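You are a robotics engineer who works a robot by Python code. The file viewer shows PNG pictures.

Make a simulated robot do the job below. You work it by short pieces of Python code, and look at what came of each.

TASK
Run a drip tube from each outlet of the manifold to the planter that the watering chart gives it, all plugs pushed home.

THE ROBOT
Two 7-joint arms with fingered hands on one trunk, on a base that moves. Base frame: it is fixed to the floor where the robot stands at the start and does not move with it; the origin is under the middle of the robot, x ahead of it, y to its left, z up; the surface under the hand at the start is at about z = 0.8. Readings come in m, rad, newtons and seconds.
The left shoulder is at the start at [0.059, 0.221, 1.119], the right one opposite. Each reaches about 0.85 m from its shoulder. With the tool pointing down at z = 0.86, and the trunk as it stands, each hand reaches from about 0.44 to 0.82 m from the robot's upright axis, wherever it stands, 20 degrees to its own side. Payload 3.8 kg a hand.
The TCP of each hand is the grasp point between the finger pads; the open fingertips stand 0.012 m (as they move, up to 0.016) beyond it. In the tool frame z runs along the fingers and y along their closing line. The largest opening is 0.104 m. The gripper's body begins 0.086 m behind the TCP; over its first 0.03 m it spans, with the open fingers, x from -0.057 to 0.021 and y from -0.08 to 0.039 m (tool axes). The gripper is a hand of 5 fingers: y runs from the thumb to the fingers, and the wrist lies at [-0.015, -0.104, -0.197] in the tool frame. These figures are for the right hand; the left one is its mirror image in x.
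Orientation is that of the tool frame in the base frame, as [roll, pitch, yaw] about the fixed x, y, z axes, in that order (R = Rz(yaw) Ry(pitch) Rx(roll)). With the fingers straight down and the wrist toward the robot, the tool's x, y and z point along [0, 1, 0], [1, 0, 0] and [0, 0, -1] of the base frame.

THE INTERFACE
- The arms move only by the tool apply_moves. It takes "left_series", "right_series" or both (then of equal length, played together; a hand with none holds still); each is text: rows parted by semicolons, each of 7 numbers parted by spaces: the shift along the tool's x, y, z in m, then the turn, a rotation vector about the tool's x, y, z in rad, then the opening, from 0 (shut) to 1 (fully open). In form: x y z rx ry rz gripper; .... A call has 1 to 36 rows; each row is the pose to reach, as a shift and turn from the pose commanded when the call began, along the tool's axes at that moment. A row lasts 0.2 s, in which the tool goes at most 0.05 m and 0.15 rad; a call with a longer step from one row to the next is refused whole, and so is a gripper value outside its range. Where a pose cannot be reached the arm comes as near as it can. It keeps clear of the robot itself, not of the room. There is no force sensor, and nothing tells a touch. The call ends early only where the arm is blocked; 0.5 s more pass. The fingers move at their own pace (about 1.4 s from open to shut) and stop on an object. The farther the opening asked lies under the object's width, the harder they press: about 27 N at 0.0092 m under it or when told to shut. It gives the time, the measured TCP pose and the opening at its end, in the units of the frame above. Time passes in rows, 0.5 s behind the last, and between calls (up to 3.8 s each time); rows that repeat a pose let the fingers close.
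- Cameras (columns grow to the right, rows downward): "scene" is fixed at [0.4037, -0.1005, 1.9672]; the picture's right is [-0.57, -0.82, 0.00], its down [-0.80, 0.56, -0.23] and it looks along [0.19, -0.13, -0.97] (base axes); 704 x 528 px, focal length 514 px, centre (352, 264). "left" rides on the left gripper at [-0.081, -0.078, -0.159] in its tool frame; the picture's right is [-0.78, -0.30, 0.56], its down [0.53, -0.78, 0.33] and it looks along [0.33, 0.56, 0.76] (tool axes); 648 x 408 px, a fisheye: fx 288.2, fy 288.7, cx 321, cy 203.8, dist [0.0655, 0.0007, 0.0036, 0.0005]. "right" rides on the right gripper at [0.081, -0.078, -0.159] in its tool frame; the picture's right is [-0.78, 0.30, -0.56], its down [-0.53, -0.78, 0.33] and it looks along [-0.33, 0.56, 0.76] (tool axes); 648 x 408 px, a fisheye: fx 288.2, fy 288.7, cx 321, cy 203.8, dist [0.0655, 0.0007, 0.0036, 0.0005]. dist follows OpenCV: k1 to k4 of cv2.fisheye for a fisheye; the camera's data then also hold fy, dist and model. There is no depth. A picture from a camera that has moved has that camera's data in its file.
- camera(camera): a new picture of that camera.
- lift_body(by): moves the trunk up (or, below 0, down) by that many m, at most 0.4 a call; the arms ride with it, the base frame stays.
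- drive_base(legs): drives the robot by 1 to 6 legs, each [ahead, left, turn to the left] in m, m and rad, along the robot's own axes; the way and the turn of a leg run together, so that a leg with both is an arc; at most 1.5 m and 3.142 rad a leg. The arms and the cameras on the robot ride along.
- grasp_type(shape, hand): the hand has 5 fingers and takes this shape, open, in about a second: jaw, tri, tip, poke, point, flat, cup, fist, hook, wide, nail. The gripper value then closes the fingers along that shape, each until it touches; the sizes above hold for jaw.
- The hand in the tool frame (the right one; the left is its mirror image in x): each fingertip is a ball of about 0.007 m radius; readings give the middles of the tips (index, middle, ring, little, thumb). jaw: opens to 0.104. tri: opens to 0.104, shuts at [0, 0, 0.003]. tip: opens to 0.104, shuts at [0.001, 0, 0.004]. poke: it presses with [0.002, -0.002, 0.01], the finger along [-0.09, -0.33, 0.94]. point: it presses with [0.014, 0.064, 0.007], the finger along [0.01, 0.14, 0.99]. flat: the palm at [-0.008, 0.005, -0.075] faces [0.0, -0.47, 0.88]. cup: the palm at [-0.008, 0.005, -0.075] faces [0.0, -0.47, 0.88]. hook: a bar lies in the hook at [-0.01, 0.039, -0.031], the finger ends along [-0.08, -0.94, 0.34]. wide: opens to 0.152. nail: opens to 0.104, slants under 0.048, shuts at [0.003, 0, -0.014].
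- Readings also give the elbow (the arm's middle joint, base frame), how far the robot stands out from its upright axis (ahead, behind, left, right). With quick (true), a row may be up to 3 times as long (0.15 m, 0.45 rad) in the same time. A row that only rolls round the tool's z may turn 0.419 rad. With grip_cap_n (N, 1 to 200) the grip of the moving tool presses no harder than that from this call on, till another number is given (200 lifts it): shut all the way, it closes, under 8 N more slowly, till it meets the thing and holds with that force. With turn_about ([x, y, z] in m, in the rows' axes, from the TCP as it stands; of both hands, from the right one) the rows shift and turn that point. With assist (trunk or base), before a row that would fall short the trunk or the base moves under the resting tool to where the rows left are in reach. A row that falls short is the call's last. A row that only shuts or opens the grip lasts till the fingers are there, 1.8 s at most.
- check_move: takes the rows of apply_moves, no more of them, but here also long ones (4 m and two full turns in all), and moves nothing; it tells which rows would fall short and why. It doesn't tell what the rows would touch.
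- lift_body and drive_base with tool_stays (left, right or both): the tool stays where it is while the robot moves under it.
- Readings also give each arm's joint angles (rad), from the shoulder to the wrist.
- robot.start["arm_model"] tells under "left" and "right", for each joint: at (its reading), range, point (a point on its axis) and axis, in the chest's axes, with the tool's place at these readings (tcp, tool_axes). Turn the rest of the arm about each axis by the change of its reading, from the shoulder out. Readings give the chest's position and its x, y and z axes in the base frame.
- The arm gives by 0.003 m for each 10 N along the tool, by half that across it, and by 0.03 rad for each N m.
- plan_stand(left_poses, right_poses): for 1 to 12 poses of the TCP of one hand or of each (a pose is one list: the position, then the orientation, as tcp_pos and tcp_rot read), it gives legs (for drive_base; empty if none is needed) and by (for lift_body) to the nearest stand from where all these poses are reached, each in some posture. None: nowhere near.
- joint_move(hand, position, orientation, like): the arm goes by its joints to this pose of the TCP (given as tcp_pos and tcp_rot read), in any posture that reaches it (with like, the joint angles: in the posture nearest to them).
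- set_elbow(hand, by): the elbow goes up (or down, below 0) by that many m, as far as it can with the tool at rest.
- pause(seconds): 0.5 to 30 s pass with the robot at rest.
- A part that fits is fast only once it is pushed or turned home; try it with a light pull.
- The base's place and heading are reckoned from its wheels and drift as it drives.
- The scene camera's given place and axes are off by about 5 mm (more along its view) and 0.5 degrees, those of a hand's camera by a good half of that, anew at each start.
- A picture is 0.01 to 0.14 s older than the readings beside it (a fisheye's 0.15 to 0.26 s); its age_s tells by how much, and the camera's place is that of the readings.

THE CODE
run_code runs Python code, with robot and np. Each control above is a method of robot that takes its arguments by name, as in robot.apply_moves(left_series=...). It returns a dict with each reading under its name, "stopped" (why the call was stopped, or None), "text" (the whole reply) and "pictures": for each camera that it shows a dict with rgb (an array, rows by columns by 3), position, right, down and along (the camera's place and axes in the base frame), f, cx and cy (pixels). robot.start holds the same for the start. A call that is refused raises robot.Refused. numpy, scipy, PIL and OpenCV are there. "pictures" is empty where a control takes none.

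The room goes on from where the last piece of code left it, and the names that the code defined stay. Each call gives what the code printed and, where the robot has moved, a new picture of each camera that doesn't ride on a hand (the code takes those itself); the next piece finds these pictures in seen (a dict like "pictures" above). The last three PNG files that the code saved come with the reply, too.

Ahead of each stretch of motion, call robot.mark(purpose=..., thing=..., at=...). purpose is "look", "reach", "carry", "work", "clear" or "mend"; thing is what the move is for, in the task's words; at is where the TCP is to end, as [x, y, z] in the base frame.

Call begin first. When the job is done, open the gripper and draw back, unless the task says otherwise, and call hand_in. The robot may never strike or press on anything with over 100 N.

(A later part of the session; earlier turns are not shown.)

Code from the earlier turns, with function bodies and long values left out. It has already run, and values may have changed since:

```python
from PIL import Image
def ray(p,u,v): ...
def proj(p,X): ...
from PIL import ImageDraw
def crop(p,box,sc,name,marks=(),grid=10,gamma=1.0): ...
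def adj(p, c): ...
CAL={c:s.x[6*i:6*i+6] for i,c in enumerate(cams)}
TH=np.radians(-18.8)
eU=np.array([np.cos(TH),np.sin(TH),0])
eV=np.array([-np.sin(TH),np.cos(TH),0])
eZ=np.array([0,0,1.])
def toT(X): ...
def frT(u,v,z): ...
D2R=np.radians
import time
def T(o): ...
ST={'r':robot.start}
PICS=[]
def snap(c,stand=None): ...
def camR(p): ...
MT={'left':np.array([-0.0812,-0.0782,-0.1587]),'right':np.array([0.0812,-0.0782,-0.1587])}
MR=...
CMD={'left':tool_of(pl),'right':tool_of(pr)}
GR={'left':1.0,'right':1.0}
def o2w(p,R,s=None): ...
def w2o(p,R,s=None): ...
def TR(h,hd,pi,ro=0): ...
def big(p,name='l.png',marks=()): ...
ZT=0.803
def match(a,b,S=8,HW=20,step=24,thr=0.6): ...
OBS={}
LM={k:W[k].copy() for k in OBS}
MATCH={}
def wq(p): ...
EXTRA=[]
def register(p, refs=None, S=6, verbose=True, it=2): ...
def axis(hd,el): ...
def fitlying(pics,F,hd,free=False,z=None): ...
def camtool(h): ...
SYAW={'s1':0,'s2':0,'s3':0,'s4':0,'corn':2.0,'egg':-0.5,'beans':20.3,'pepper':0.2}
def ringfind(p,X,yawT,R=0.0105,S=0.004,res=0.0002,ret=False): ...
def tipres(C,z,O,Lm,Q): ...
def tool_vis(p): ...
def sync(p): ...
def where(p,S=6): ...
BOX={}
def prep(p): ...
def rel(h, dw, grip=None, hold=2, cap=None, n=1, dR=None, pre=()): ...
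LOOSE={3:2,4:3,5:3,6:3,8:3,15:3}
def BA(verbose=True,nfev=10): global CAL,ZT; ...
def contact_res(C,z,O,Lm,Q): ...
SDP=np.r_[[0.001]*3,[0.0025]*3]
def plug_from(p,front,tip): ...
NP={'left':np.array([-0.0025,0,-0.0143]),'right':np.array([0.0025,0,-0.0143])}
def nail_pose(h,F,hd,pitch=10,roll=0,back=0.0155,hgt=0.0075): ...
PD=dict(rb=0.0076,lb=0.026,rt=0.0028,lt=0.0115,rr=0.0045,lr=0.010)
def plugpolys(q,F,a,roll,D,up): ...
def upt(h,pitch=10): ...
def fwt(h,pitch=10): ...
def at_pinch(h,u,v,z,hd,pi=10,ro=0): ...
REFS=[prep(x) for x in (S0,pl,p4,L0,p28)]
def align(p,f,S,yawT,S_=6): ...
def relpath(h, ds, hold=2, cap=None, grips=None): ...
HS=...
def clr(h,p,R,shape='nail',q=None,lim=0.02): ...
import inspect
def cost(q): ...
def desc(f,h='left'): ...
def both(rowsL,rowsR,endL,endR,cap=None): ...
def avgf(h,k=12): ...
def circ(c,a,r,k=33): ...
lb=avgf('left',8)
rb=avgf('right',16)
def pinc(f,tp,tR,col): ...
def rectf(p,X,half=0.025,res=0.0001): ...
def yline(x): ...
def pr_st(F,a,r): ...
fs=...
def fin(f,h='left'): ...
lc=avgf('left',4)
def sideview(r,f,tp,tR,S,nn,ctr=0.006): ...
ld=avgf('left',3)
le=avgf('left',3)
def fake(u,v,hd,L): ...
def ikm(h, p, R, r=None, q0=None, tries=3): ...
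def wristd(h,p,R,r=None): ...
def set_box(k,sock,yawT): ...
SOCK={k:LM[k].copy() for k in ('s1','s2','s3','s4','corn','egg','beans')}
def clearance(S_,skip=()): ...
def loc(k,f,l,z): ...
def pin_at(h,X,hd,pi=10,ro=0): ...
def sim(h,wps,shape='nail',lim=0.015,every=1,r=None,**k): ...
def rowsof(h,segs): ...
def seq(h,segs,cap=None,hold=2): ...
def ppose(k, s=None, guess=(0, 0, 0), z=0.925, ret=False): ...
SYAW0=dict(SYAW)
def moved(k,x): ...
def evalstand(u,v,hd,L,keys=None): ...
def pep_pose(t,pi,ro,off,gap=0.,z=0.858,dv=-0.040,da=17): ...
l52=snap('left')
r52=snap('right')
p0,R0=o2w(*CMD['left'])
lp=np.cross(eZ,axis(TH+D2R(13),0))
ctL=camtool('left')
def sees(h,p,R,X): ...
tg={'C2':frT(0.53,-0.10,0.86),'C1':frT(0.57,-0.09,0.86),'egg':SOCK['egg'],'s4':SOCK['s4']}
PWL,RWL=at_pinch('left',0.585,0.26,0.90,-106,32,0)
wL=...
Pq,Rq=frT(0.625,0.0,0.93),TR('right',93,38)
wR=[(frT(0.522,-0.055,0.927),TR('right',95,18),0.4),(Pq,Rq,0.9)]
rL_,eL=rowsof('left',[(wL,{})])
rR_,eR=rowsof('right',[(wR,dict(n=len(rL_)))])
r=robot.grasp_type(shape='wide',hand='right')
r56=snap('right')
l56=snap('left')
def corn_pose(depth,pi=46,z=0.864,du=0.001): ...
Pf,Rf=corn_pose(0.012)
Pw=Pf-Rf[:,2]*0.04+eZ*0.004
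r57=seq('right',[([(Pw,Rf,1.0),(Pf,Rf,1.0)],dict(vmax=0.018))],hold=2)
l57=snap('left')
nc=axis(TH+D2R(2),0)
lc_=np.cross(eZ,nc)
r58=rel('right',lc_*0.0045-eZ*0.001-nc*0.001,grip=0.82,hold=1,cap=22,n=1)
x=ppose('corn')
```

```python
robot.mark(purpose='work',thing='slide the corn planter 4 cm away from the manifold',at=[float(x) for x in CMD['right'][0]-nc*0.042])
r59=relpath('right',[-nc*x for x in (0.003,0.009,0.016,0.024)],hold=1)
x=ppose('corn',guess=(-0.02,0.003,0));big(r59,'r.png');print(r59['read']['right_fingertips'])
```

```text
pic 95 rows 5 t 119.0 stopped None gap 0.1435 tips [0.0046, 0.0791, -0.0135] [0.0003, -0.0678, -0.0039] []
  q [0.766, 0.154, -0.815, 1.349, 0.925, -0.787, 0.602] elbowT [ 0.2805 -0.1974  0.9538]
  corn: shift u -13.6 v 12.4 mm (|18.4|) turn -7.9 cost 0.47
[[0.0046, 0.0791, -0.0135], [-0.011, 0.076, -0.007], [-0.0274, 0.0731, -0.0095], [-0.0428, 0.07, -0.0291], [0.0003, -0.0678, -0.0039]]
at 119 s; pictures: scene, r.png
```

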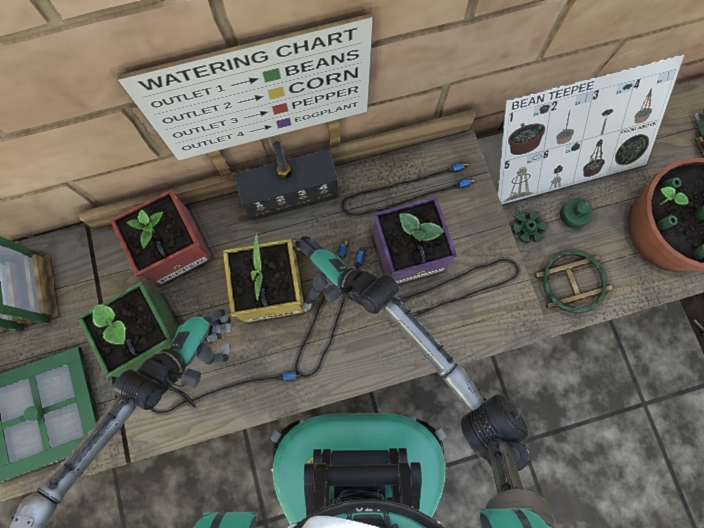

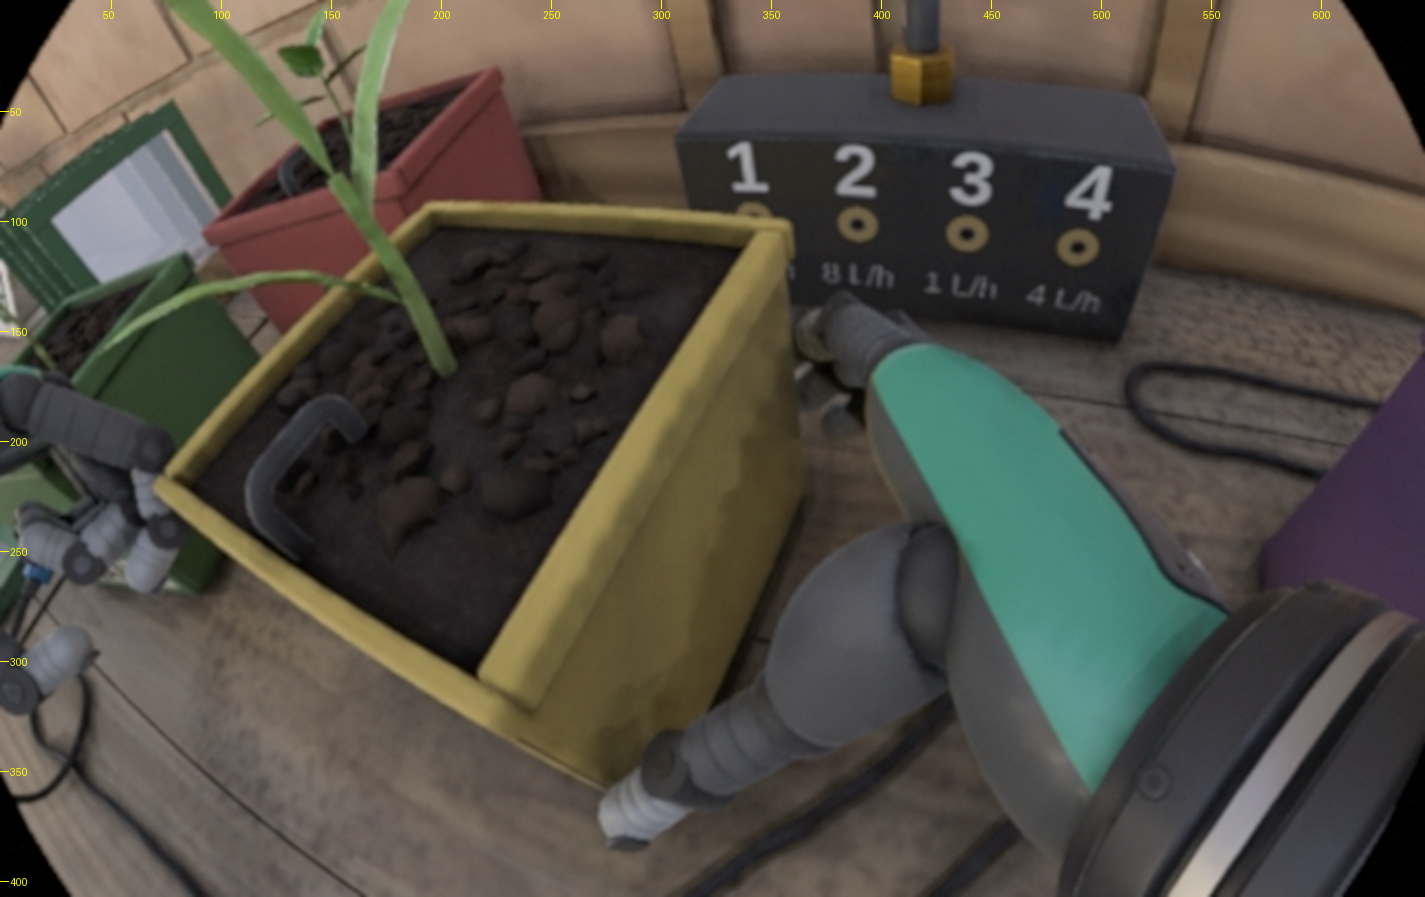

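```python
keep=(BOX['corn'],SOCK['corn'].copy(),SYAW['corn']);print('now');moved('corn',x);print(clr('left',*o2w(*CMD['left']),'nail',lim=0.03))
for xx in ([-13.6,12.4,-7.9],[-25,16,-12],[-32,19,-14],[-36,20,-16]):
    moved('corn',np.array(xx,float));s=''
    for k in ('s1','s2','s3'):
        for ro in (30,):
            R=TR('left',0,4,ro);tip=np.array([0.025,-0.0034,0.0073])@np.stack([fwt('left'),np.cross(upt('left'),fwt('left')),upt('left')])+NP['left']
            p_=SOCK[k]-eU*0.006-R@tip;o=clr('left',p_,R,'nail0',lim=0.05);s+=f" {k}:{o.get('corn')},{o.get('corn_plant')},{o.get('pepper')}"
    print(xx,s,'| left hand',clr('left',*o2w(*CMD['left']),'nail',lim=0.03))
moved('corn',x)
```

```text
now
  socket corn [0.6155 0.1623 0.866 ] -5.9
{'corn': (8.4, 1), 'beans': (13.8, 15)}
  socket corn [0.6155 0.1624 0.866 ] -5.9
[-13.6, 12.4, -7.9]  s1:(5.6, 15),(0.2, 18),None s2:(10.9, 15),(16.3, 15),None s3:(19.1, 15),None,None | left hand {'corn': (8.4, 1), 'beans': (13.8, 15)}
  socket corn [0.6048 0.1708 0.866 ] -10.0
[-25, 16, -12]  s1:(16.3, 15),(10.9, 19),None s2:(25.1, 15),(25.1, 15),None s3:(34.5, 15),None,None | left hand {'corn': (2.0, 1), 'beans': (13.8, 15)}
  socket corn [0.5982 0.1761 0.866 ] -12.0
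[-32, 19, -14]  s1:(23.1, 15),(17.2, 19),None s2:(33.6, 15),(32.1, 15),None s3:(44.2, 15),None,None | left hand {'corn': (-1.2, 1), 'beans': (13.8, 15)}
  socket corn [0.5948 0.1794 0.866 ] -14.0
[-36, 20, -16]  s1:(26.4, 15),(20.8, 19),None s2:(38.6, 15),(35.8, 15),None s3:None,None,None | left hand {'corn': (-2.8, 1), 'beans': (13.8, 15)}
  socket corn [0.6155 0.1623 0.866 ] -5.9
at 119 s; pictures: none, as the robot has not moved
```

```python
def rrows(h,ds,grips=None):
    p0,R0=CMD[h];Q=w2o(np.zeros(3),np.eye(3))[1]
    return [np.r_[R0.T@Q@np.asarray(d,float),0,0,0,GR[h] if grips is None else grips[i]] for i,d in enumerate(ds)],(p0+Q@np.asarray(ds[-1],float),R0)
dL_=frT(-0.028,0.004,0.012)
rL_,eL=rrows('left',[dL_*0.4,dL_*0.85,dL_]);rR_,eR=rrows('right',[-nc*x-lc_*x*0.08 for x in (0.003,0.009,0.015,0.020,0.020,0.020)])
l60,r60=both(rL_,rR_,eL,eR)
x=ppose('corn',guess=(-0.028,0.017,-13));moved('corn',x);big(r60,'r.png');print(r60['read']['right_fingertips'])
```

```text
pics 97 98 t 120.7 stopped None []
 qR [0.707, 0.204, -0.812, 1.463, 0.892, -0.801, 0.649] qL [0.864, 1.812, -1.232, 2.279, 1.63, -0.291, 0.52]
  corn: shift u -31.7 v 23.9 mm (|39.7|) turn -18.0 cost 0.62
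  socket corn [0.5997 0.1855 0.866 ] -16.0
[[0.0054, 0.0732, -0.0048], [-0.0109, 0.0706, -0.0024], [-0.0268, 0.0704, -0.0053], [-0.043, 0.0667, -0.0264], [0.0002, -0.0699, -0.0032]]
at 121 s; pictures: scene, r.png
```

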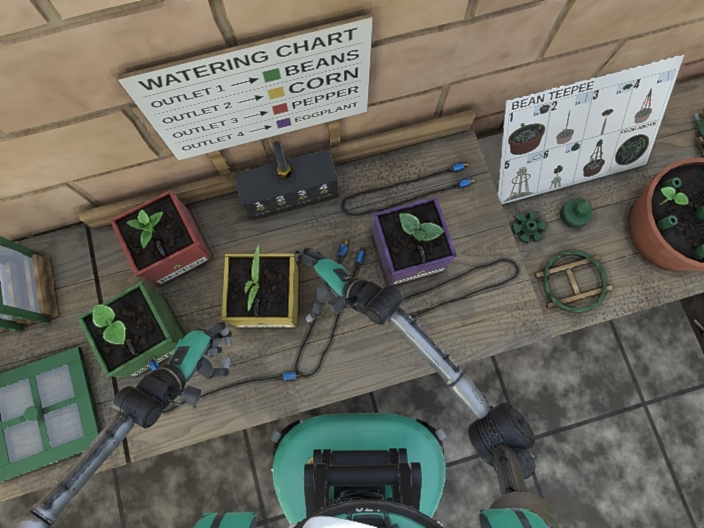

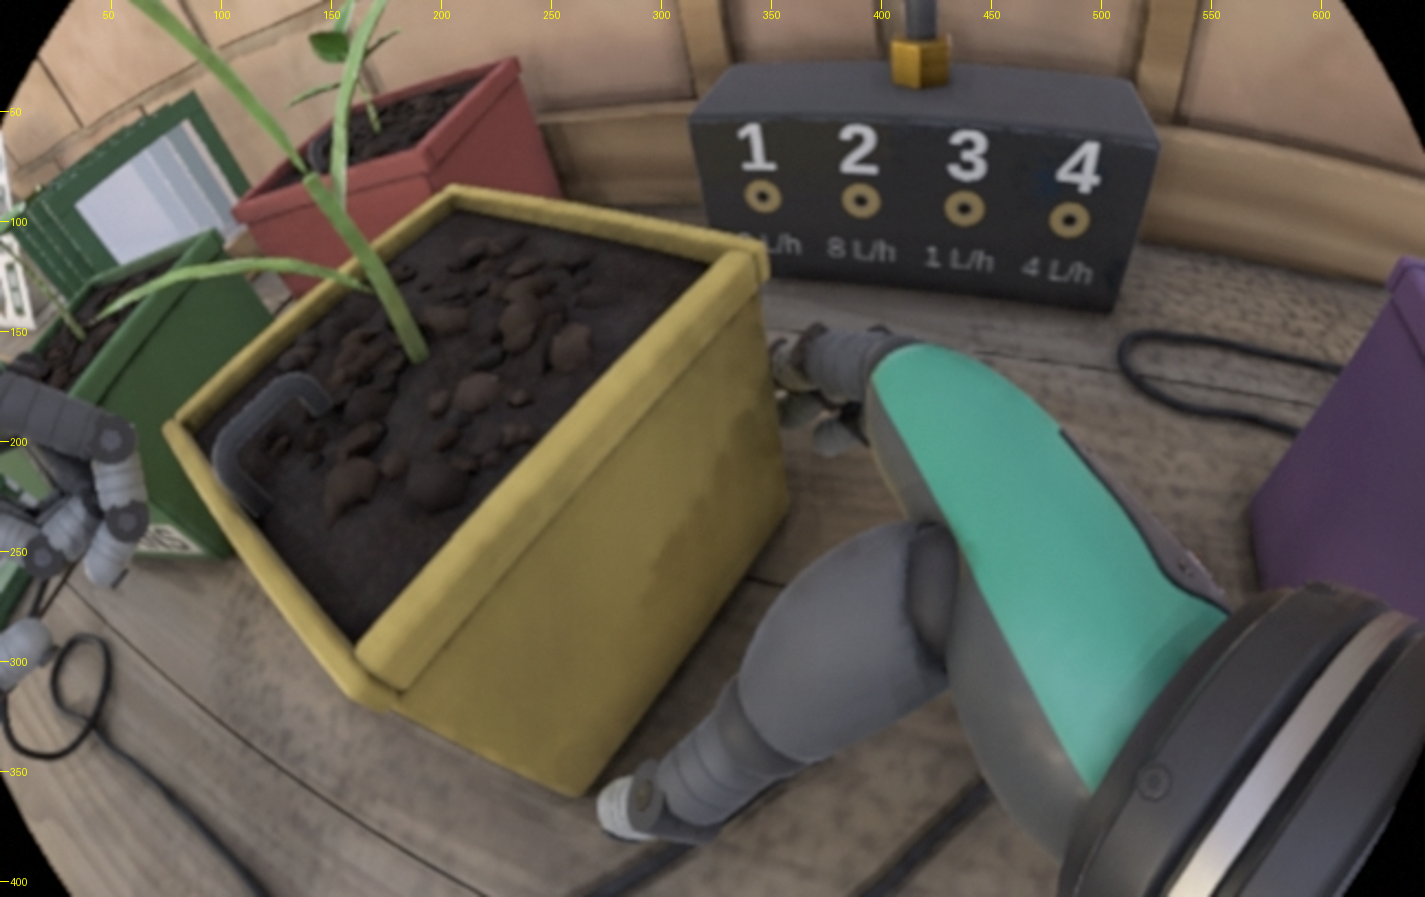

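```python
where(r60);sync(r60);where(l60);sync(l60)
p0,R0=o2w(*CMD['right'])
PC2,RC2=at_pinch('right',0.515,-0.113,0.885,96,10)
wR=[(p0-R0[:,2]*0.012+eU*0.004-eV*0.008,R0,0.95),(frT(0.615,0.02,0.905),TR('right',93,38),0.8),(frT(0.545,-0.05,0.905),TR('right',95,22),0.6),(PC2,RC2,0.55)]
sim('right',wR,'wide',lim=0.02,vmax=0.032)
print(clr('right',PC2,RC2,'open',lim=0.04))
```

```text
reg 98 n 217 dp [-3.61 -2.06 -0.36  3.54  1.31 -1.96] sd [0.22 0.26 0.08 1.02 0.57 0.22]
  seen tcpT [0.6565 0.0918 0.8533] off cmd (T,mm) [ 2.   -2.    2.91] mrad(tool) [-12.4   6.9  -2.4]
reg 97 n 549 dp [ 0.22 -0.38 -0.53 -1.   -0.39  2.34] sd [0.11 0.15 0.14 0.34 0.26 0.2 ]
  seen tcpT [0.5553 0.2531 0.8996] off cmd (T,mm) [-0.8  -2.05 -0.38] mrad(tool) [ 0.4  0.4 -0.1]
rows 11 every row is in reach
0 [0.661 0.068 0.872] [ 0.72  0.22 -0.8   1.46  0.93 -0.81  0.63] 0.0 {}
1 [0.656 0.053 0.885] [ 0.74  0.26 -0.79  1.52  0.92 -0.87  0.65] 0.0 {}
2 [0.642 0.036 0.903] [ 0.74  0.33 -0.77  1.63  0.91 -0.95  0.69] 0.0 {}
3 [0.621 0.019 0.917] [ 0.73  0.4  -0.76  1.75  0.9  -1.02  0.73] 0.0 {}
4 [ 0.601 -0.001  0.918] [ 0.71  0.48 -0.76  1.85  0.88 -1.08  0.74] 0.0 {}
5 [ 0.576 -0.021  0.919] [ 0.69  0.56 -0.75  1.96  0.85 -1.13  0.75] 0.0 {'egg': (15.5, 12)}
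6 [ 0.554 -0.042  0.919] [ 0.68  0.65 -0.74  2.05  0.83 -1.18  0.75] 0.0 {'egg': (8.0, 6)}
7 [ 0.539 -0.062  0.918] [ 0.67  0.72 -0.74  2.12  0.82 -1.21  0.73] 0.0 {'egg': (-7.2, 3)}
8 [ 0.528 -0.082  0.908] [ 0.64  0.78 -0.74  2.16  0.8  -1.21  0.71] 0.0 {'egg': (-4.0, 3)}
9 [ 0.52  -0.099  0.896] [ 0.61  0.83 -0.74  2.17  0.77 -1.2   0.69] 0.0 {'egg': (3.9, 2)}
10 [ 0.515 -0.113  0.885] [ 0.59  0.87 -0.75  2.18  0.74 -1.18  0.67] 0.0 {'egg': (8.5, 2)}
{'egg': (27.7, 1)}
at 121 s; pictures: scene
```

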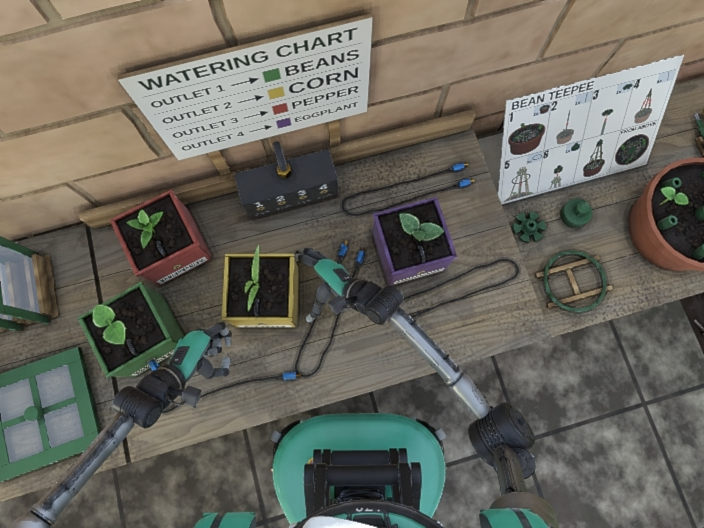

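```python
wR=[(p0-R0[:,2]*0.012+eU*0.004-eV*0.008,R0,0.84),(frT(0.605,0.025,0.903),TR('right',93,38),0.72),(frT(0.53,-0.04,0.903),TR('right',95,22),0.62),(PC2,RC2,0.6)]
robot.mark(purpose='reach',thing='plug of the drip tube for the eggplant planter',at=[float(x) for x in PC2])
r61=seq('right',[(wR,dict(vmax=0.034))],hold=0)
r=robot.grasp_type(shape='nail',hand='right');ST['r']=r;GR['right']=1.0;print(r['right_fingertips'],r['right_finger_gap'],r['t'])
r62=avgf('right',6);r62['read']=r;where(r62);l62=avgf('left',4);l62['read']=r;where(l62);big(r62,'r.png');big(l62)
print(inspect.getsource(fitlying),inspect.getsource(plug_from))
print([a['p']['id'] for a in REFS],len(MATCH),{k:len(v) for k,v in OBS.items()},EXTRA,LOOSE,SDP)
```

```text
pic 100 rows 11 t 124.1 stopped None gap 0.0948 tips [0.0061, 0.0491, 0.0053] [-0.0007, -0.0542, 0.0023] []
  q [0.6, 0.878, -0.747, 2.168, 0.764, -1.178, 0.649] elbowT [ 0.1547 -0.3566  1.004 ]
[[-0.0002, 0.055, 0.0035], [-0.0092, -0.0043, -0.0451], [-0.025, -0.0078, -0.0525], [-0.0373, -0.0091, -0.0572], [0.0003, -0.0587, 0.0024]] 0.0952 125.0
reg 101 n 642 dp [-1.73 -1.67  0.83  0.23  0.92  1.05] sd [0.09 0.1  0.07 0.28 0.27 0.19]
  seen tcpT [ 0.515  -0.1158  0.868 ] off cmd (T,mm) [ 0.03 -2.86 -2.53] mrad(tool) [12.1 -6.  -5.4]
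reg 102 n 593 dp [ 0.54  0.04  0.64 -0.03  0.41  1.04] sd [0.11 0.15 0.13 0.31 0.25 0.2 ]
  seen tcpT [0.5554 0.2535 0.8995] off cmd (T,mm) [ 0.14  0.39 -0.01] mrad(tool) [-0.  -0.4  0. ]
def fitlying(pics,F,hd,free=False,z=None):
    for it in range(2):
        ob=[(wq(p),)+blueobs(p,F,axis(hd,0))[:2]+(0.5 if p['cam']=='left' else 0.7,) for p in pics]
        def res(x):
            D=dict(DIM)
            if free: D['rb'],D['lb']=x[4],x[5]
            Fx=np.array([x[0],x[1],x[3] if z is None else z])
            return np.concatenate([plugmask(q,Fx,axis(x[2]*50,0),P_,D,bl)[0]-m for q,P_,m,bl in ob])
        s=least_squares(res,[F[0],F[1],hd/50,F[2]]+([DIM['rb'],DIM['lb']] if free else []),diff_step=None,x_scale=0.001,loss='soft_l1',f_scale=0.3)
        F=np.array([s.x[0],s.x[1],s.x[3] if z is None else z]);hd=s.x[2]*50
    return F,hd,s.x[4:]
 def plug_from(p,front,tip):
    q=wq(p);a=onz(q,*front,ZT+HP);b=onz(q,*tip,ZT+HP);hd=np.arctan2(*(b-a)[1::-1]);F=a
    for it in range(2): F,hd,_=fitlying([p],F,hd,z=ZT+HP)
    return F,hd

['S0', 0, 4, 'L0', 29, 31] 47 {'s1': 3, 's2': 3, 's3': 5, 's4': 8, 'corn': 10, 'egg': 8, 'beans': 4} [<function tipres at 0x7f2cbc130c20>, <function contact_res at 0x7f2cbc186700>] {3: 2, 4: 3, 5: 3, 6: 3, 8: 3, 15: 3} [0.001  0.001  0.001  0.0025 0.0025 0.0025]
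at 127 s; pictures: scene, r.png, l.png
```

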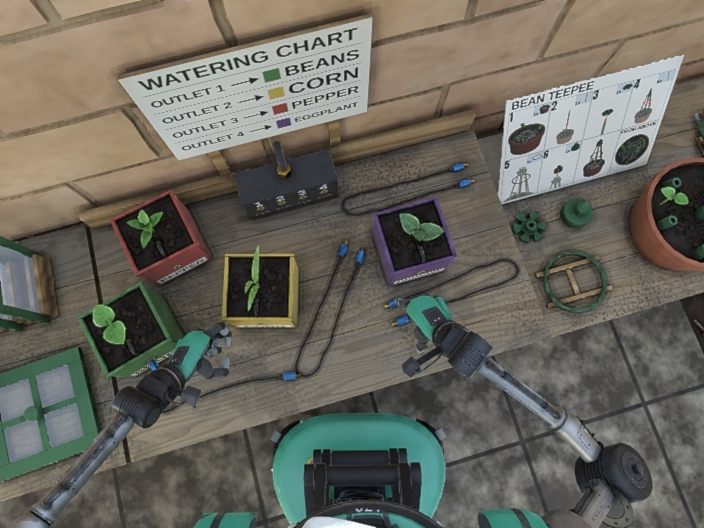

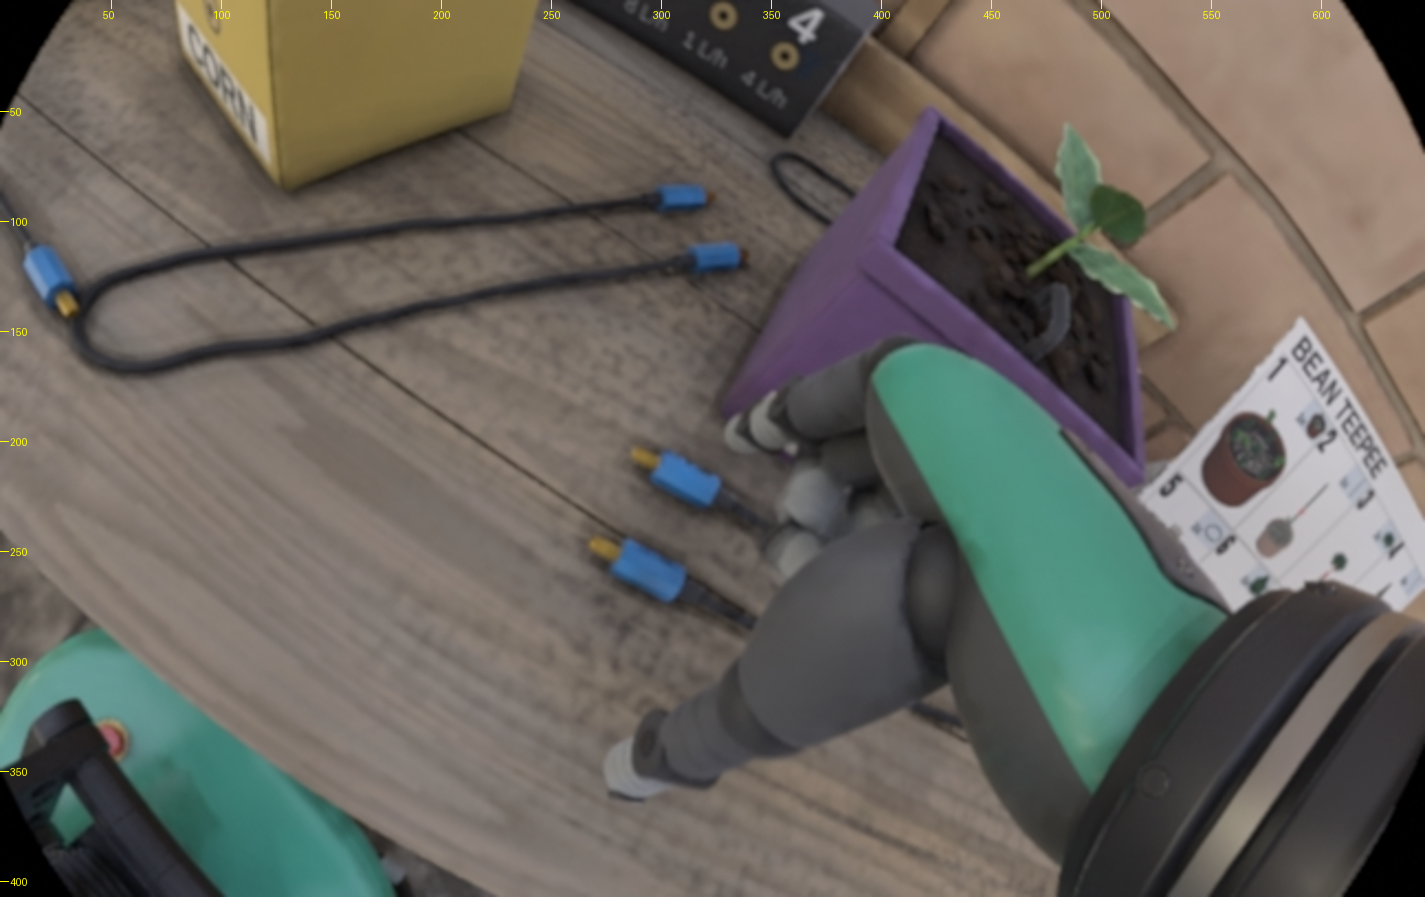

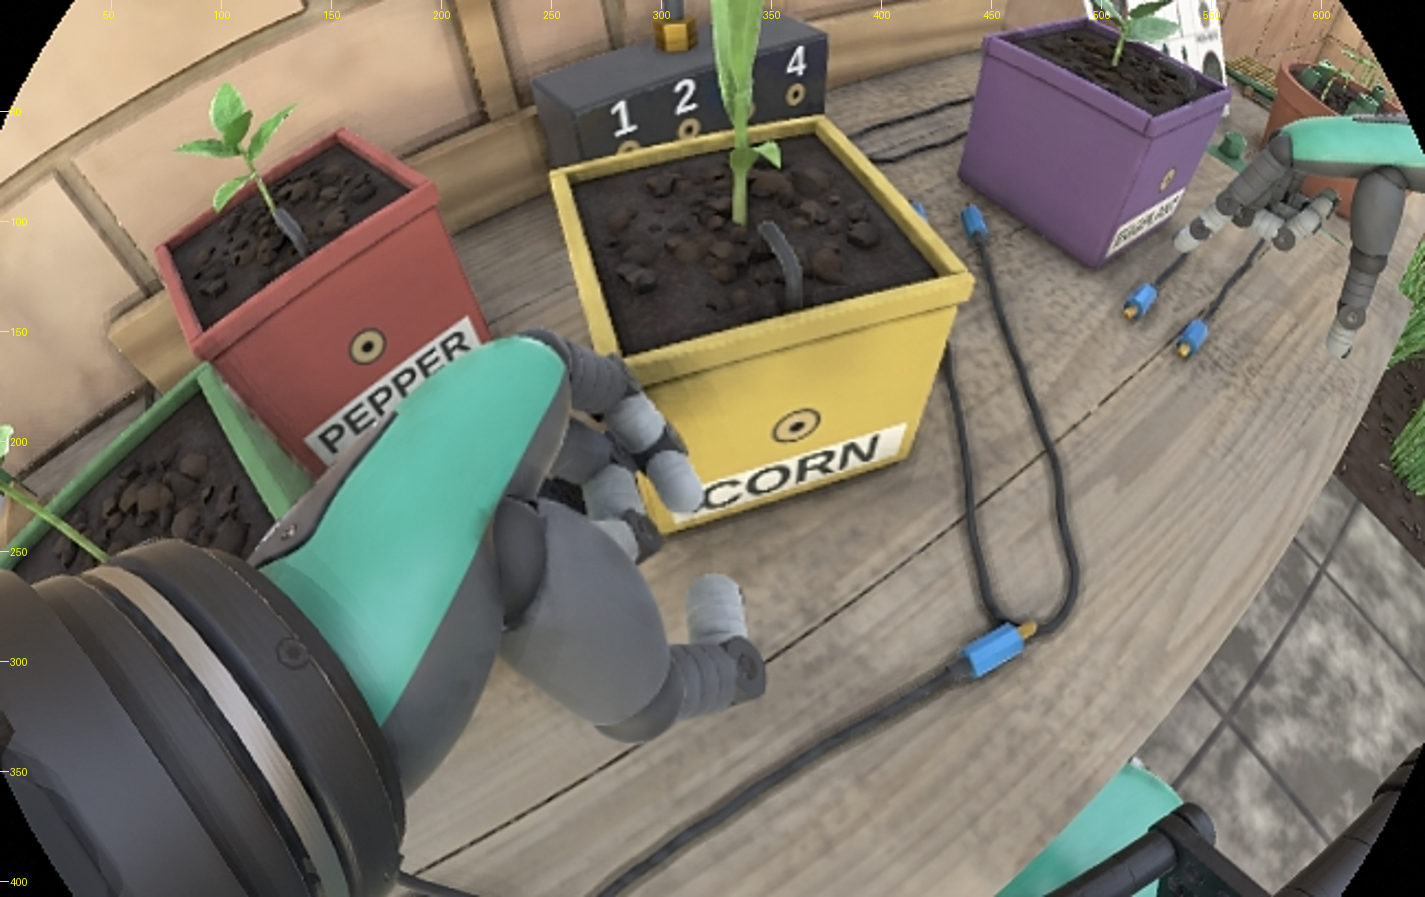

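```python
LM['pepper2']=SOCK['pepper'].copy();SYAW['pepper2']=SYAW['pepper'];OBS['pepper2']=[]
LM['corn2']=SOCK['corn'].copy();SYAW['corn2']=SYAW['corn'];OBS['corn2']=[]
def addp(p,socks,refs=None):
    b=prep(p)
    for a in refs or REFS:
        if a['p']['id']!=p['id']: MATCH[(a['p']['id'],p['id'])]=match(a,b,S=3)
    for k in socks:
        yaw=SYAW0[k] if k in SYAW0 else SYAW[k]
        f_=ringfind(p,LM[k],yaw)
        if f_ and f_[1]>0.45:
            OBS[k].append((p,f_[0][0],f_[0][1],0.2));print('  ring',p['id'],k,round(f_[1],2),np.round(toT(f_[2]-LM[k])*1000,2))
        else: print('  no ring',p['id'],k,f_ and f_[1])
    return b
t0=time.time()
bR52=addp(r52,['corn','s3','s4']);bR56=addp(r56,['corn','s2','s3','s4','pepper2']);bL56=addp(l56,['corn','pepper2','egg'])
bR60=addp(r60,['s1','s2','s3','s4']);bR62=addp(r62,['s3','s4']);bL62=addp(l62,['corn2','pepper2','egg','s2','s4']);bRb=addp(rb,['beans']);bL52=addp(l52,['s1','s2'])
for a,b in ((bR52,bR62),(bR56,bL56),(bR56,bR60),(bR62,bL62),(bR52,bR56),(bRb,bL62),(bL56,bL62),(bL52,bR60)): MATCH[(a['p']['id'],b['p']['id'])]=match(a,b,S=3)
print({k:(len(m['s']) if m else 0) for k,m in list(MATCH.items())[47:]},time.time()-t0)
```

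```text
ring 80 corn 0.86 [ 0.01 -0.23  0.12]
  ring 80 s3 0.92 [-0.   -0.04  0.13]
  ring 80 s4 0.94 [-0.    0.04  0.1 ]
  ring 88 corn 0.64 [ 0.   -0.03 -0.19]
  ring 88 s2 0.92 [-0.   -0.14  0.02]
  ring 88 s3 0.93 [ 0.   -0.08  0.18]
  ring 88 s4 0.93 [ 0.   -0.08  0.08]
  ring 88 pepper2 0.85 [-0.82  3.52 -1.79]
  ring 89 corn 0.91 [ 0.   -0.04 -0.01]
  ring 89 pepper2 0.86 [-0.07  0.32 -2.36]
  ring 89 egg 0.53 [0.   0.19 0.07]
  ring 98 s1 0.93 [-0.   -0.1   0.32]
  ring 98 s2 0.92 [-0.   -0.25  0.26]
  ring 98 s3 0.92 [ 0.   -0.14  0.27]
  ring 98 s4 0.93 [-0.   -0.17  0.16]
  ring 101 s3 0.93 [ 0.   -0.16  0.15]
  ring 101 s4 0.93 [ 0.   -0.09  0.12]
  ring 102 corn2 0.91 [-0.12 -0.42 -0.46]
  ring 102 pepper2 0.87 [-0.02  0.1  -2.18]
  ring 102 egg 0.69 [0.01 0.76 0.25]
  ring 102 s2 0.67 [-0.   -0.59  0.43]
  ring 102 s4 0.9 [ 0.   -0.38 -0.14]
  ring 57 beans 0.74 [-0.11  0.29 -0.59]
  ring 79 s1 0.81 [-0.   -0.45 -0.69]
  ring 79 s2 0.85 [ 0.   -0.72 -0.59]
{('S0', 80): 187, (0, 80): 179, (4, 80): 140, ('L0', 80): 172, (29, 80): 20, (31, 80): 5, ('S0', 88): 75, (0, 88): 46, (4, 88): 47, ('L0', 88): 63, (29, 88): 28, (31, 88): 14, ('S0', 89): 151, (0, 89): 131, (4, 89): 127, ('L0', 89): 136, (29, 89): 12, (31, 89): 0, ('S0', 98): 64, (0, 98): 44, (4, 98): 47, ('L0', 98): 41, (29, 98): 16, (31, 98): 6, ('S0', 101): 166, (0, 101): 158, (4, 101): 139, ('L0', 101): 164, (29, 101): 15, (31, 101): 0, ('S0', 102): 159, (0, 102): 141, (4, 102): 143, ('L0', 102): 145, (29, 102): 4, (31, 102): 0, ('S0', 57): 41, (0, 57): 35, (4, 57): 36, ('L0', 57): 36, (29, 57): 0, (31, 57): 0, ('S0', 79): 47, (0, 79): 7, (4, 79): 6, ('L0', 79): 27, (29, 79): 27, (31, 79): 14, (80, 101): 179, (88, 89): 52, (88, 98): 45, (101, 102): 119, (80, 88): 53, (57, 102): 35, (89, 102): 170, (79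, 98): 0} 12.35027813911438
at 127 s; pictures: none, as the robot has not moved
```

```python
def tri2(obs):
    A_=np.zeros((3,3));b=np.zeros(3)
    for q,u,v in obs:
        d=ray(q,u,v);d=d/np.linalg.norm(d);M=np.eye(3)-np.outer(d,d);A_+=M;b+=M@q['position']
    return np.linalg.solve(A_,b)
print('pepper free',toT(tri2([(wq(p),u,v) for p,u,v,s in OBS['pepper2']])))
t0=time.time();s=BA(nfev=5);print(time.time()-t0)
```

```text
Traceback (most recent call last):
  File "code118", line 6, in <module>
    print('pepper free',toT(tri2([(wq(p),u,v) for p,u,v,s in OBS['pepper2']])))
                            ~~~~^^^^^^^^^^^^^^^^^^^^^^^^^^^^^^^^^^^^^^^^^^^^^
  File "code118", line 4, in tri2
    d=ray(q,u,v);d=d/np.linalg.norm(d);M=np.eye(3)-np.outer(d,d);A_+=M;b+=M@q['position']
                                         ~~~~~~~~~^~~~~~~~~~~~~~
ValueError: operands could not be broadcast together with shapes (3,3) (6,6)
at 127 s; pictures: none, as the robot has not moved
```

```python
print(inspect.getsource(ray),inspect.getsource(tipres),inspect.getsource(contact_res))
def tri2(obs):
    A_=np.zeros((3,3));b=np.zeros(3)
    for q,u,v in obs:
        d=ray(q,u,v)[1];d=d/np.linalg.norm(d);M=np.eye(3)-np.outer(d,d);A_+=M;b+=M@q['position']
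    return np.linalg.solve(A_,b)
print('pepper free',toT(tri2([(wq(p),u,v) for p,u,v,s in OBS['pepper2']])))
CAL_old={k:v.copy() for k,v in CAL.items()};LM_old={k:v.copy() for k,v in LM.items()};ZT_old=ZT
t0=time.time();s=BA(nfev=5);print(time.time()-t0,CAL_old)
```

```text
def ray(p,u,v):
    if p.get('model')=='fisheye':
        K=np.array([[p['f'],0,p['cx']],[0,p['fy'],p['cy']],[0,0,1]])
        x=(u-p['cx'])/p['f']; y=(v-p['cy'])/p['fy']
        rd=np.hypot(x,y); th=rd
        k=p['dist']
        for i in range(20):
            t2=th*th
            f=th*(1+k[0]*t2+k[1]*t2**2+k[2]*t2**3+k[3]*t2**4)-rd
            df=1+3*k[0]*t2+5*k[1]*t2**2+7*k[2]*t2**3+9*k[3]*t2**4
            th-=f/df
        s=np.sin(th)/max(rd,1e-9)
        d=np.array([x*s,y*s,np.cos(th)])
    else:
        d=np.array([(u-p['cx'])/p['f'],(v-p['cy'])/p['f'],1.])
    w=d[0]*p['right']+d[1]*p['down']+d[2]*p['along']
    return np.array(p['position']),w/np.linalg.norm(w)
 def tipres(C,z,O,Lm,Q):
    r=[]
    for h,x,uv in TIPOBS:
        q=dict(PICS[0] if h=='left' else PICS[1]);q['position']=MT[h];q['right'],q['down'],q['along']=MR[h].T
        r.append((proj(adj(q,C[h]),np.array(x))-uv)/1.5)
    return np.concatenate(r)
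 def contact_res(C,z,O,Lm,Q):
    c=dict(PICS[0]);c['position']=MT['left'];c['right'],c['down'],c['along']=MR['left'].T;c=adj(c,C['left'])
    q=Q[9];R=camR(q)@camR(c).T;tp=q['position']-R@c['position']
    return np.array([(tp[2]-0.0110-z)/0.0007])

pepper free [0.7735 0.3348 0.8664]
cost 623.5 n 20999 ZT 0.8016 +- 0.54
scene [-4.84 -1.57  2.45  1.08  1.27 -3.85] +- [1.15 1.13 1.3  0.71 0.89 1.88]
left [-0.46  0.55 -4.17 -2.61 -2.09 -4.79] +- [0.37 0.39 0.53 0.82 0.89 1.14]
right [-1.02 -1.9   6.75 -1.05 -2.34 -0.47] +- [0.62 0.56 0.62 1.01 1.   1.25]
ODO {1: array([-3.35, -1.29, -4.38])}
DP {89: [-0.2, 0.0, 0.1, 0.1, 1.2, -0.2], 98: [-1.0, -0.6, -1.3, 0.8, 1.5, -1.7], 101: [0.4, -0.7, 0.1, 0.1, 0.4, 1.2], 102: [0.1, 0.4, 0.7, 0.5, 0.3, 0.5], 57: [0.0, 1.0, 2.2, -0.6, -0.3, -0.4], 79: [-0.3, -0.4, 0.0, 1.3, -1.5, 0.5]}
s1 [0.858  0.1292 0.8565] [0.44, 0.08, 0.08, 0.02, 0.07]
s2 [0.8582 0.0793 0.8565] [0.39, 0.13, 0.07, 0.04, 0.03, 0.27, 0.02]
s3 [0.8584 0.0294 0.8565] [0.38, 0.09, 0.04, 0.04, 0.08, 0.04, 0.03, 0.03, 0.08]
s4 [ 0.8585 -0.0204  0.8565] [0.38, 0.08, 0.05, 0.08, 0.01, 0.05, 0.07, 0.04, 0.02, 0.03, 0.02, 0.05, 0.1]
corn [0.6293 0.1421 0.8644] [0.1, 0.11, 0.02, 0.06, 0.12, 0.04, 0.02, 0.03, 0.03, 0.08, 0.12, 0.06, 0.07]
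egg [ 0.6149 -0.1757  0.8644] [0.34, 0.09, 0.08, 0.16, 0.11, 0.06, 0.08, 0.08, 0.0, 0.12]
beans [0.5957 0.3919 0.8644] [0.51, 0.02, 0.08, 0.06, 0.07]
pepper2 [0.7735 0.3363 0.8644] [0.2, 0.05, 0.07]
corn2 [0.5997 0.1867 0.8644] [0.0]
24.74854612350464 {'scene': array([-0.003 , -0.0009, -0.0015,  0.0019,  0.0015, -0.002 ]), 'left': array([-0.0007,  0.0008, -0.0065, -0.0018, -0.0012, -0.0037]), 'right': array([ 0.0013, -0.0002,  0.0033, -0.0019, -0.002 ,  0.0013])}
at 127 s; pictures: none, as the robot has not moved
```

```python
def ct_of(h,C):
    q=dict(PICS[0] if h=='left' else PICS[1]);q['position']=MT[h];q['right'],q['down'],q['along']=MR[h].T;return adj(q,C[h])
co,cn=ct_of('left',CAL_old),camtool('left');Q_=camR(cn)@camR(co).T
def conv(f):
    g=dict(f);g['F']=cn['position']+Q_@(f['F']-co['position']);g['a']=Q_@f['a'];g['q']=cn;return fin(g)
fsN=conv(fs);print('stereo seat',desc(fsN))
for nm in ('f25','f26','f27','f30','f33','f39b'): print(nm,desc(conv(globals()[nm])))
for k,k2 in (('s1','s1'),('s2','s2'),('s3','s3'),('s4','s4'),('egg','egg'),('corn','corn2'),('pepper','pepper2')): SOCK[k]=LM[k2].copy()
SOCK['beans']=SOCK['beans']+LM['beans']-LM_old['beans']
for k in BOX: set_box(k,SOCK[k],SYAW[k])
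for i in (26,27):
    p=PICS[i];register(p,verbose=False);tp,tR=tool_vis(p);print(i,'pinch over bench',(tp+tR@NP['left'])[2]-ZT)
tp,tR=tool_vis(PICS[9]);print('tcp over bench at touch',tp[2]-ZT)
for p in (lb,lc,ld,le): align(p,fsN,LM['beans'],20.3)
ctR=camtool('right');ctL=camtool('left')
```

```text
stereo seat id 56 axis(l,u) [-3.   2.9] back 13.5 yaw 2.0 el 5.8 roll -7 tip [24.7 -2.1  5.4] tipsmid [ 0.5 -1.7  0.8] idx [1.  8.  0.3] th [ -0.  -11.4   1.4] sd [0.06 0.09 0.07 0.19 0.16 0.11 0.06 0.21 0.07 0.14]
f25 id 26 axis(l,u) [-0.8 -0.2] back 17.4 yaw -2.3 el 1.7 roll -1 tip [28.4 -1.9  0.6] tipsmid [ 0.5 -1.6  0.2] idx [ 0.6 11.1 -0.6] th [  0.3 -14.2   1.1] sd [0.09 0.22 0.12 0.21 0.13 0.09]
f26 id 27 axis(l,u) [-1.3 -3.1] back 16.1 yaw -1.4 el 6.1 roll -2 tip [27.3 -1.9 -0.2] tipsmid [ 0.8 -2.3  0.5] idx [ 1.   8.3 -0.8] th [  0.7 -12.9   1.8] sd [0.22 0.62 0.31 0.25 0.15 0.11]
f27 id 28 axis(l,u) [-1.6 -2.3] back 16.3 yaw -1.8 el 8.3 roll -1 tip [27.4 -2.4  1.6] tipsmid [ 0.5 -2.   0.2] idx [ 1.   8.3 -0.8] th [  0.1 -12.4   1.3] sd [0.23 0.58 0.28 0.23 0.17 0.11]
f30 id 31 axis(l,u) [-1.3 -1.9] back 17.7 yaw -1.6 el 8.4 roll -5 tip [28.7 -2.1  2.3] tipsmid [ 1.6 -2.  -0. ] idx [ 2.5  8.6 -0.6] th [  0.6 -12.5   0.5] sd [0.15 0.4  0.19 0.18 0.13 0.1 ]
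f33 id 35 axis(l,u) [-1.5 -1.8] back 17.4 yaw 4.0 el 6.7 roll -4 tip [28.5  0.5  1.5] tipsmid [ 1.3 -1.2 -0.1] idx [ 1.9  9.8 -0.4] th [  0.7 -12.2   0.1] sd [0.12 0.34 0.18 0.18 0.11 0.09]
f39b id 47 axis(l,u) [-2.3  1. ] back 14.0 yaw 6.5 el 4.9 roll -6 tip [25.   0.5  3.2] tipsmid [ 1.2 -1.6  1.2] idx [1.  8.  0.3] th [  1.4 -11.2   2.2] sd [0.14 0.46 0.23 0.27 0.17 0.15]
26 pinch over bench 0.006584974176205072
27 pinch over bench 0.03852514405411356
tcp over bench at touch 0.01274303375515895
reg 56 n 127 dp [-0.54  1.71  0.42 -1.46 -1.46  0.93] sd [0.39 0.39 0.26 1.75 1.43 1.28]
  pin end (fwd,left,up) mm [-18.01  -3.85   2.88] yaw -4.6 el 1.7 | hand off cmd [ 42.6  115.82 -50.38] [ 504.4  215.2 2049.5]
reg 59 n 91 dp [-1.12 -0.59 -0.08  0.45 -1.45 -0.35] sd [0.43 0.42 0.32 1.99 1.67 1.55]
  pin end (fwd,left,up) mm [-4.8   0.54 -2.31] yaw 0.2 el 0.4 | hand off cmd [ 55.09 118.13 -54.99] [ 529.4  246.7 2127.4]
reg 62 n 93 dp [-0.75  0.47  0.39 -0.48 -1.61  0.27] sd [0.44 0.43 0.32 2.   1.62 1.64]
  pin end (fwd,left,up) mm [ 4.38  0.43 -0.46] yaw 0.1 el 0.4 | hand off cmd [ 64.28 118.03 -53.16] [ 527.4  248.1 2125.6]
reg 65 n 91 dp [-2.23  2.12  0.97 -1.35 -1.71  2.07] sd [0.44 0.43 0.32 2.   1.58 1.67]
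  pin end (fwd,left,up) mm [11.56  0.17 -0.51] yaw 0.1 el 0.3 | hand off cmd [ 71.44 117.78 -53.16] [ 529.   250.  2123.8]
at 127 s; pictures: none, as the robot has not moved
```

```python
fsN['F']=fsN['F']+upt('left')*0.0005-np.cross(upt('left'),fwt('left'))*0.0003;fin(fsN)
HP=0.007
def lying(pics,u,v,hd,name=None):
    F=frT(u,v,ZT+HP);F,hd2,_=fitlying(pics,F,TH+D2R(hd),z=ZT+HP);F,hd2,_=fitlying(pics,F,hd2,z=ZT+HP)
    print('  plug',name,toT(F),round(np.degrees(hd2-TH),1));return F,hd2
def showlying(p,Fs,name='b.png',half=45,sc=8):
    q=wq(p);c=np.mean([proj(q,F) for F,hd in Fs],0).astype(int);box=(c[0]-half,c[1]-half,c[0]+half,c[1]+half);im=crop(p,box,sc,None,grid=10,gamma=0.8);d=ImageDraw.Draw(im)
    for F,hd in Fs:
        for k,uv in plugpolys(q,F,axis(hd,0),0,PD,eZ):
            if k[0]=='b' or k==('p','f'): P_=[tuple((x-box[:2]+0.5)*sc) for x in uv];d.line(P_+[P_[0]],fill=(255,255,0))
    if name: im.save(name)
    return im
for p in (r62,l62): register(p)
C2=lying([r62],0.529,-0.099,96,'C2 r');lying([l62],0.529,-0.099,96,'C2 l');C1=lying([r62],0.573,-0.094,96,'C1 r');lying([l62],0.573,-0.094,96,'C1 l')
C2=lying([r62,r52],0.529,-0.099,96,'C2');C1=lying([r62,r52],0.573,-0.094,96,'C1')
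showlying(r62,[C1,C2],half=55)
Pg,Rg=nail_pose('right',C2[0],C2[1],10,0,0.0165,0.0062);print(clr('right',Pg,Rg,'nail',lim=0.04))
```

```text
reg 101 n 539 dp [ 0.18 -0.63  0.56 -0.07 -0.33  0.97] sd [0.13 0.14 0.1  0.4  0.42 0.28]
reg 102 n 501 dp [ 0.66  0.33  1.52 -0.15  0.63  0.43] sd [0.14 0.22 0.2  0.52 0.39 0.29]
  plug C2 r [ 0.5293 -0.0995  0.8086] 95.2
  plug C2 l [ 0.5292 -0.0996  0.8086] 97.2
  plug C1 r [ 0.5726 -0.095   0.8086] 96.4
  plug C1 l [ 0.5727 -0.0955  0.8086] 96.6
  plug C2 [ 0.5292 -0.0996  0.8086] 96.2
  plug C1 [ 0.5727 -0.0951  0.8086] 96.5
{'egg': (26.6, 2), 'table': (-3.2, 3)}
at 127 s; pictures: b.png
```

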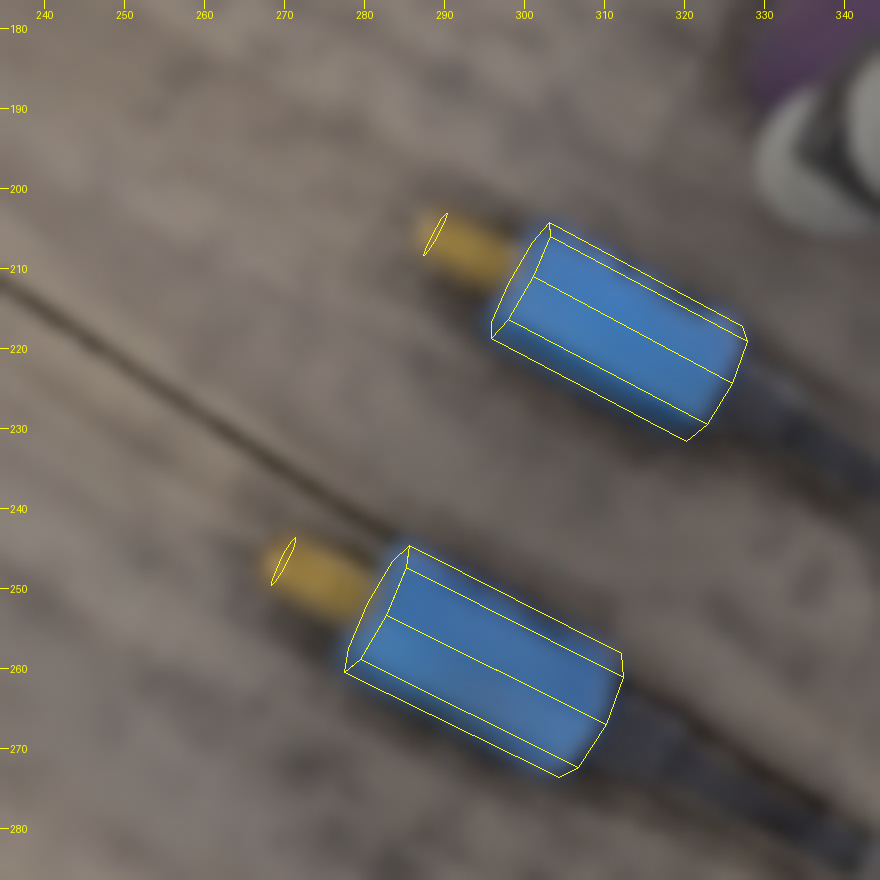

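```python
h='right';sync(r62)
ax=axis(C2[1],0);lft=np.cross(eZ,ax)
Pg,Rg=nail_pose(h,C2[0],C2[1],10,0,0.0165,0.0062)
robot.mark(purpose='reach',thing='plug of the drip tube for the eggplant planter',at=[float(x) for x in Pg])
r63=seq(h,[([(Pg+eZ*0.035,Rg,0.3),(Pg+eZ*0.016,Rg,0.22)],dict(n=7))],hold=2)
r63=avgf('right',6);r63['read']=ST['r'];where(r63);print(ST['r']['right_fingertips'],l62['read']['left_fingertips'])
mir=dict(l62);cxx=2*321
a=crop(r63,(262,160,382,340),5,None,grid=20,gamma=0.7);m=dict(l62);m['rgb']=np.ascontiguousarray(l62['rgb'][:,:643][:,::-1]);b=crop(m,(262,160,382,340),5,None,grid=20,gamma=0.9)
for im,hh,pp in ((a,'right',r63),(b,'left',l62)):
    d=ImageDraw.Draw(im)
    for k in (0,4):
        uv=proj(camtool(hh),np.array(pp['read'][hh+'_fingertips'][k]));uv[0]=uv[0] if hh=='right' else 642-uv[0];X,Y=(uv-[262,160]+0.5)*5;rr=0.007/0.175*288*5;d.ellipse([X-rr,Y-rr,X+rr,Y+rr],outline=(255,255,0));print(hh,k,uv)
o=Image.new('RGB',(1200,900));o.paste(a,(0,0));o.paste(b,(600,0));o.save('b.png')
```

```text
pic 103 rows 9 t 129.5 stopped None gap 0.0224 tips [0.0025, 0.0171, -0.0137] [0.0017, -0.0204, -0.0149] []
  q [0.546, 0.806, -0.806, 2.021, 0.668, -1.042, 0.602] elbowT [ 0.1543 -0.3396  0.9842]
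reg 104 n 406 dp [-0.2  -1.07 -0.67  1.2   0.21 -0.18] sd [0.17 0.14 0.11 0.49 0.77 0.47]
  seen tcpT [ 0.5308 -0.1133  0.8095] off cmd (T,mm) [-0.25  2.65  0.25] mrad(tool) [ 1.8  0.  -4.9]
[[0.0025, 0.0171, -0.0137], [-0.0087, -0.0034, -0.0471], [-0.0244, -0.0066, -0.0543], [-0.0377, -0.0076, -0.0623], [0.0017, -0.0204, -0.0149]] [[-0.0031, 0.0194, -0.0127], [0.0086, -0.0048, -0.0466], [0.0255, -0.0064, -0.0554], [0.0356, -0.0088, -0.0622], [-0.0022, -0.0194, -0.0151]]
right 0 [336.6482 231.9831]
right 4 [321.164  286.1721]
left 0 [331.8489 223.4386]
left 4 [317.9231 274.9617]
at 129 s; pictures: scene, b.png
```

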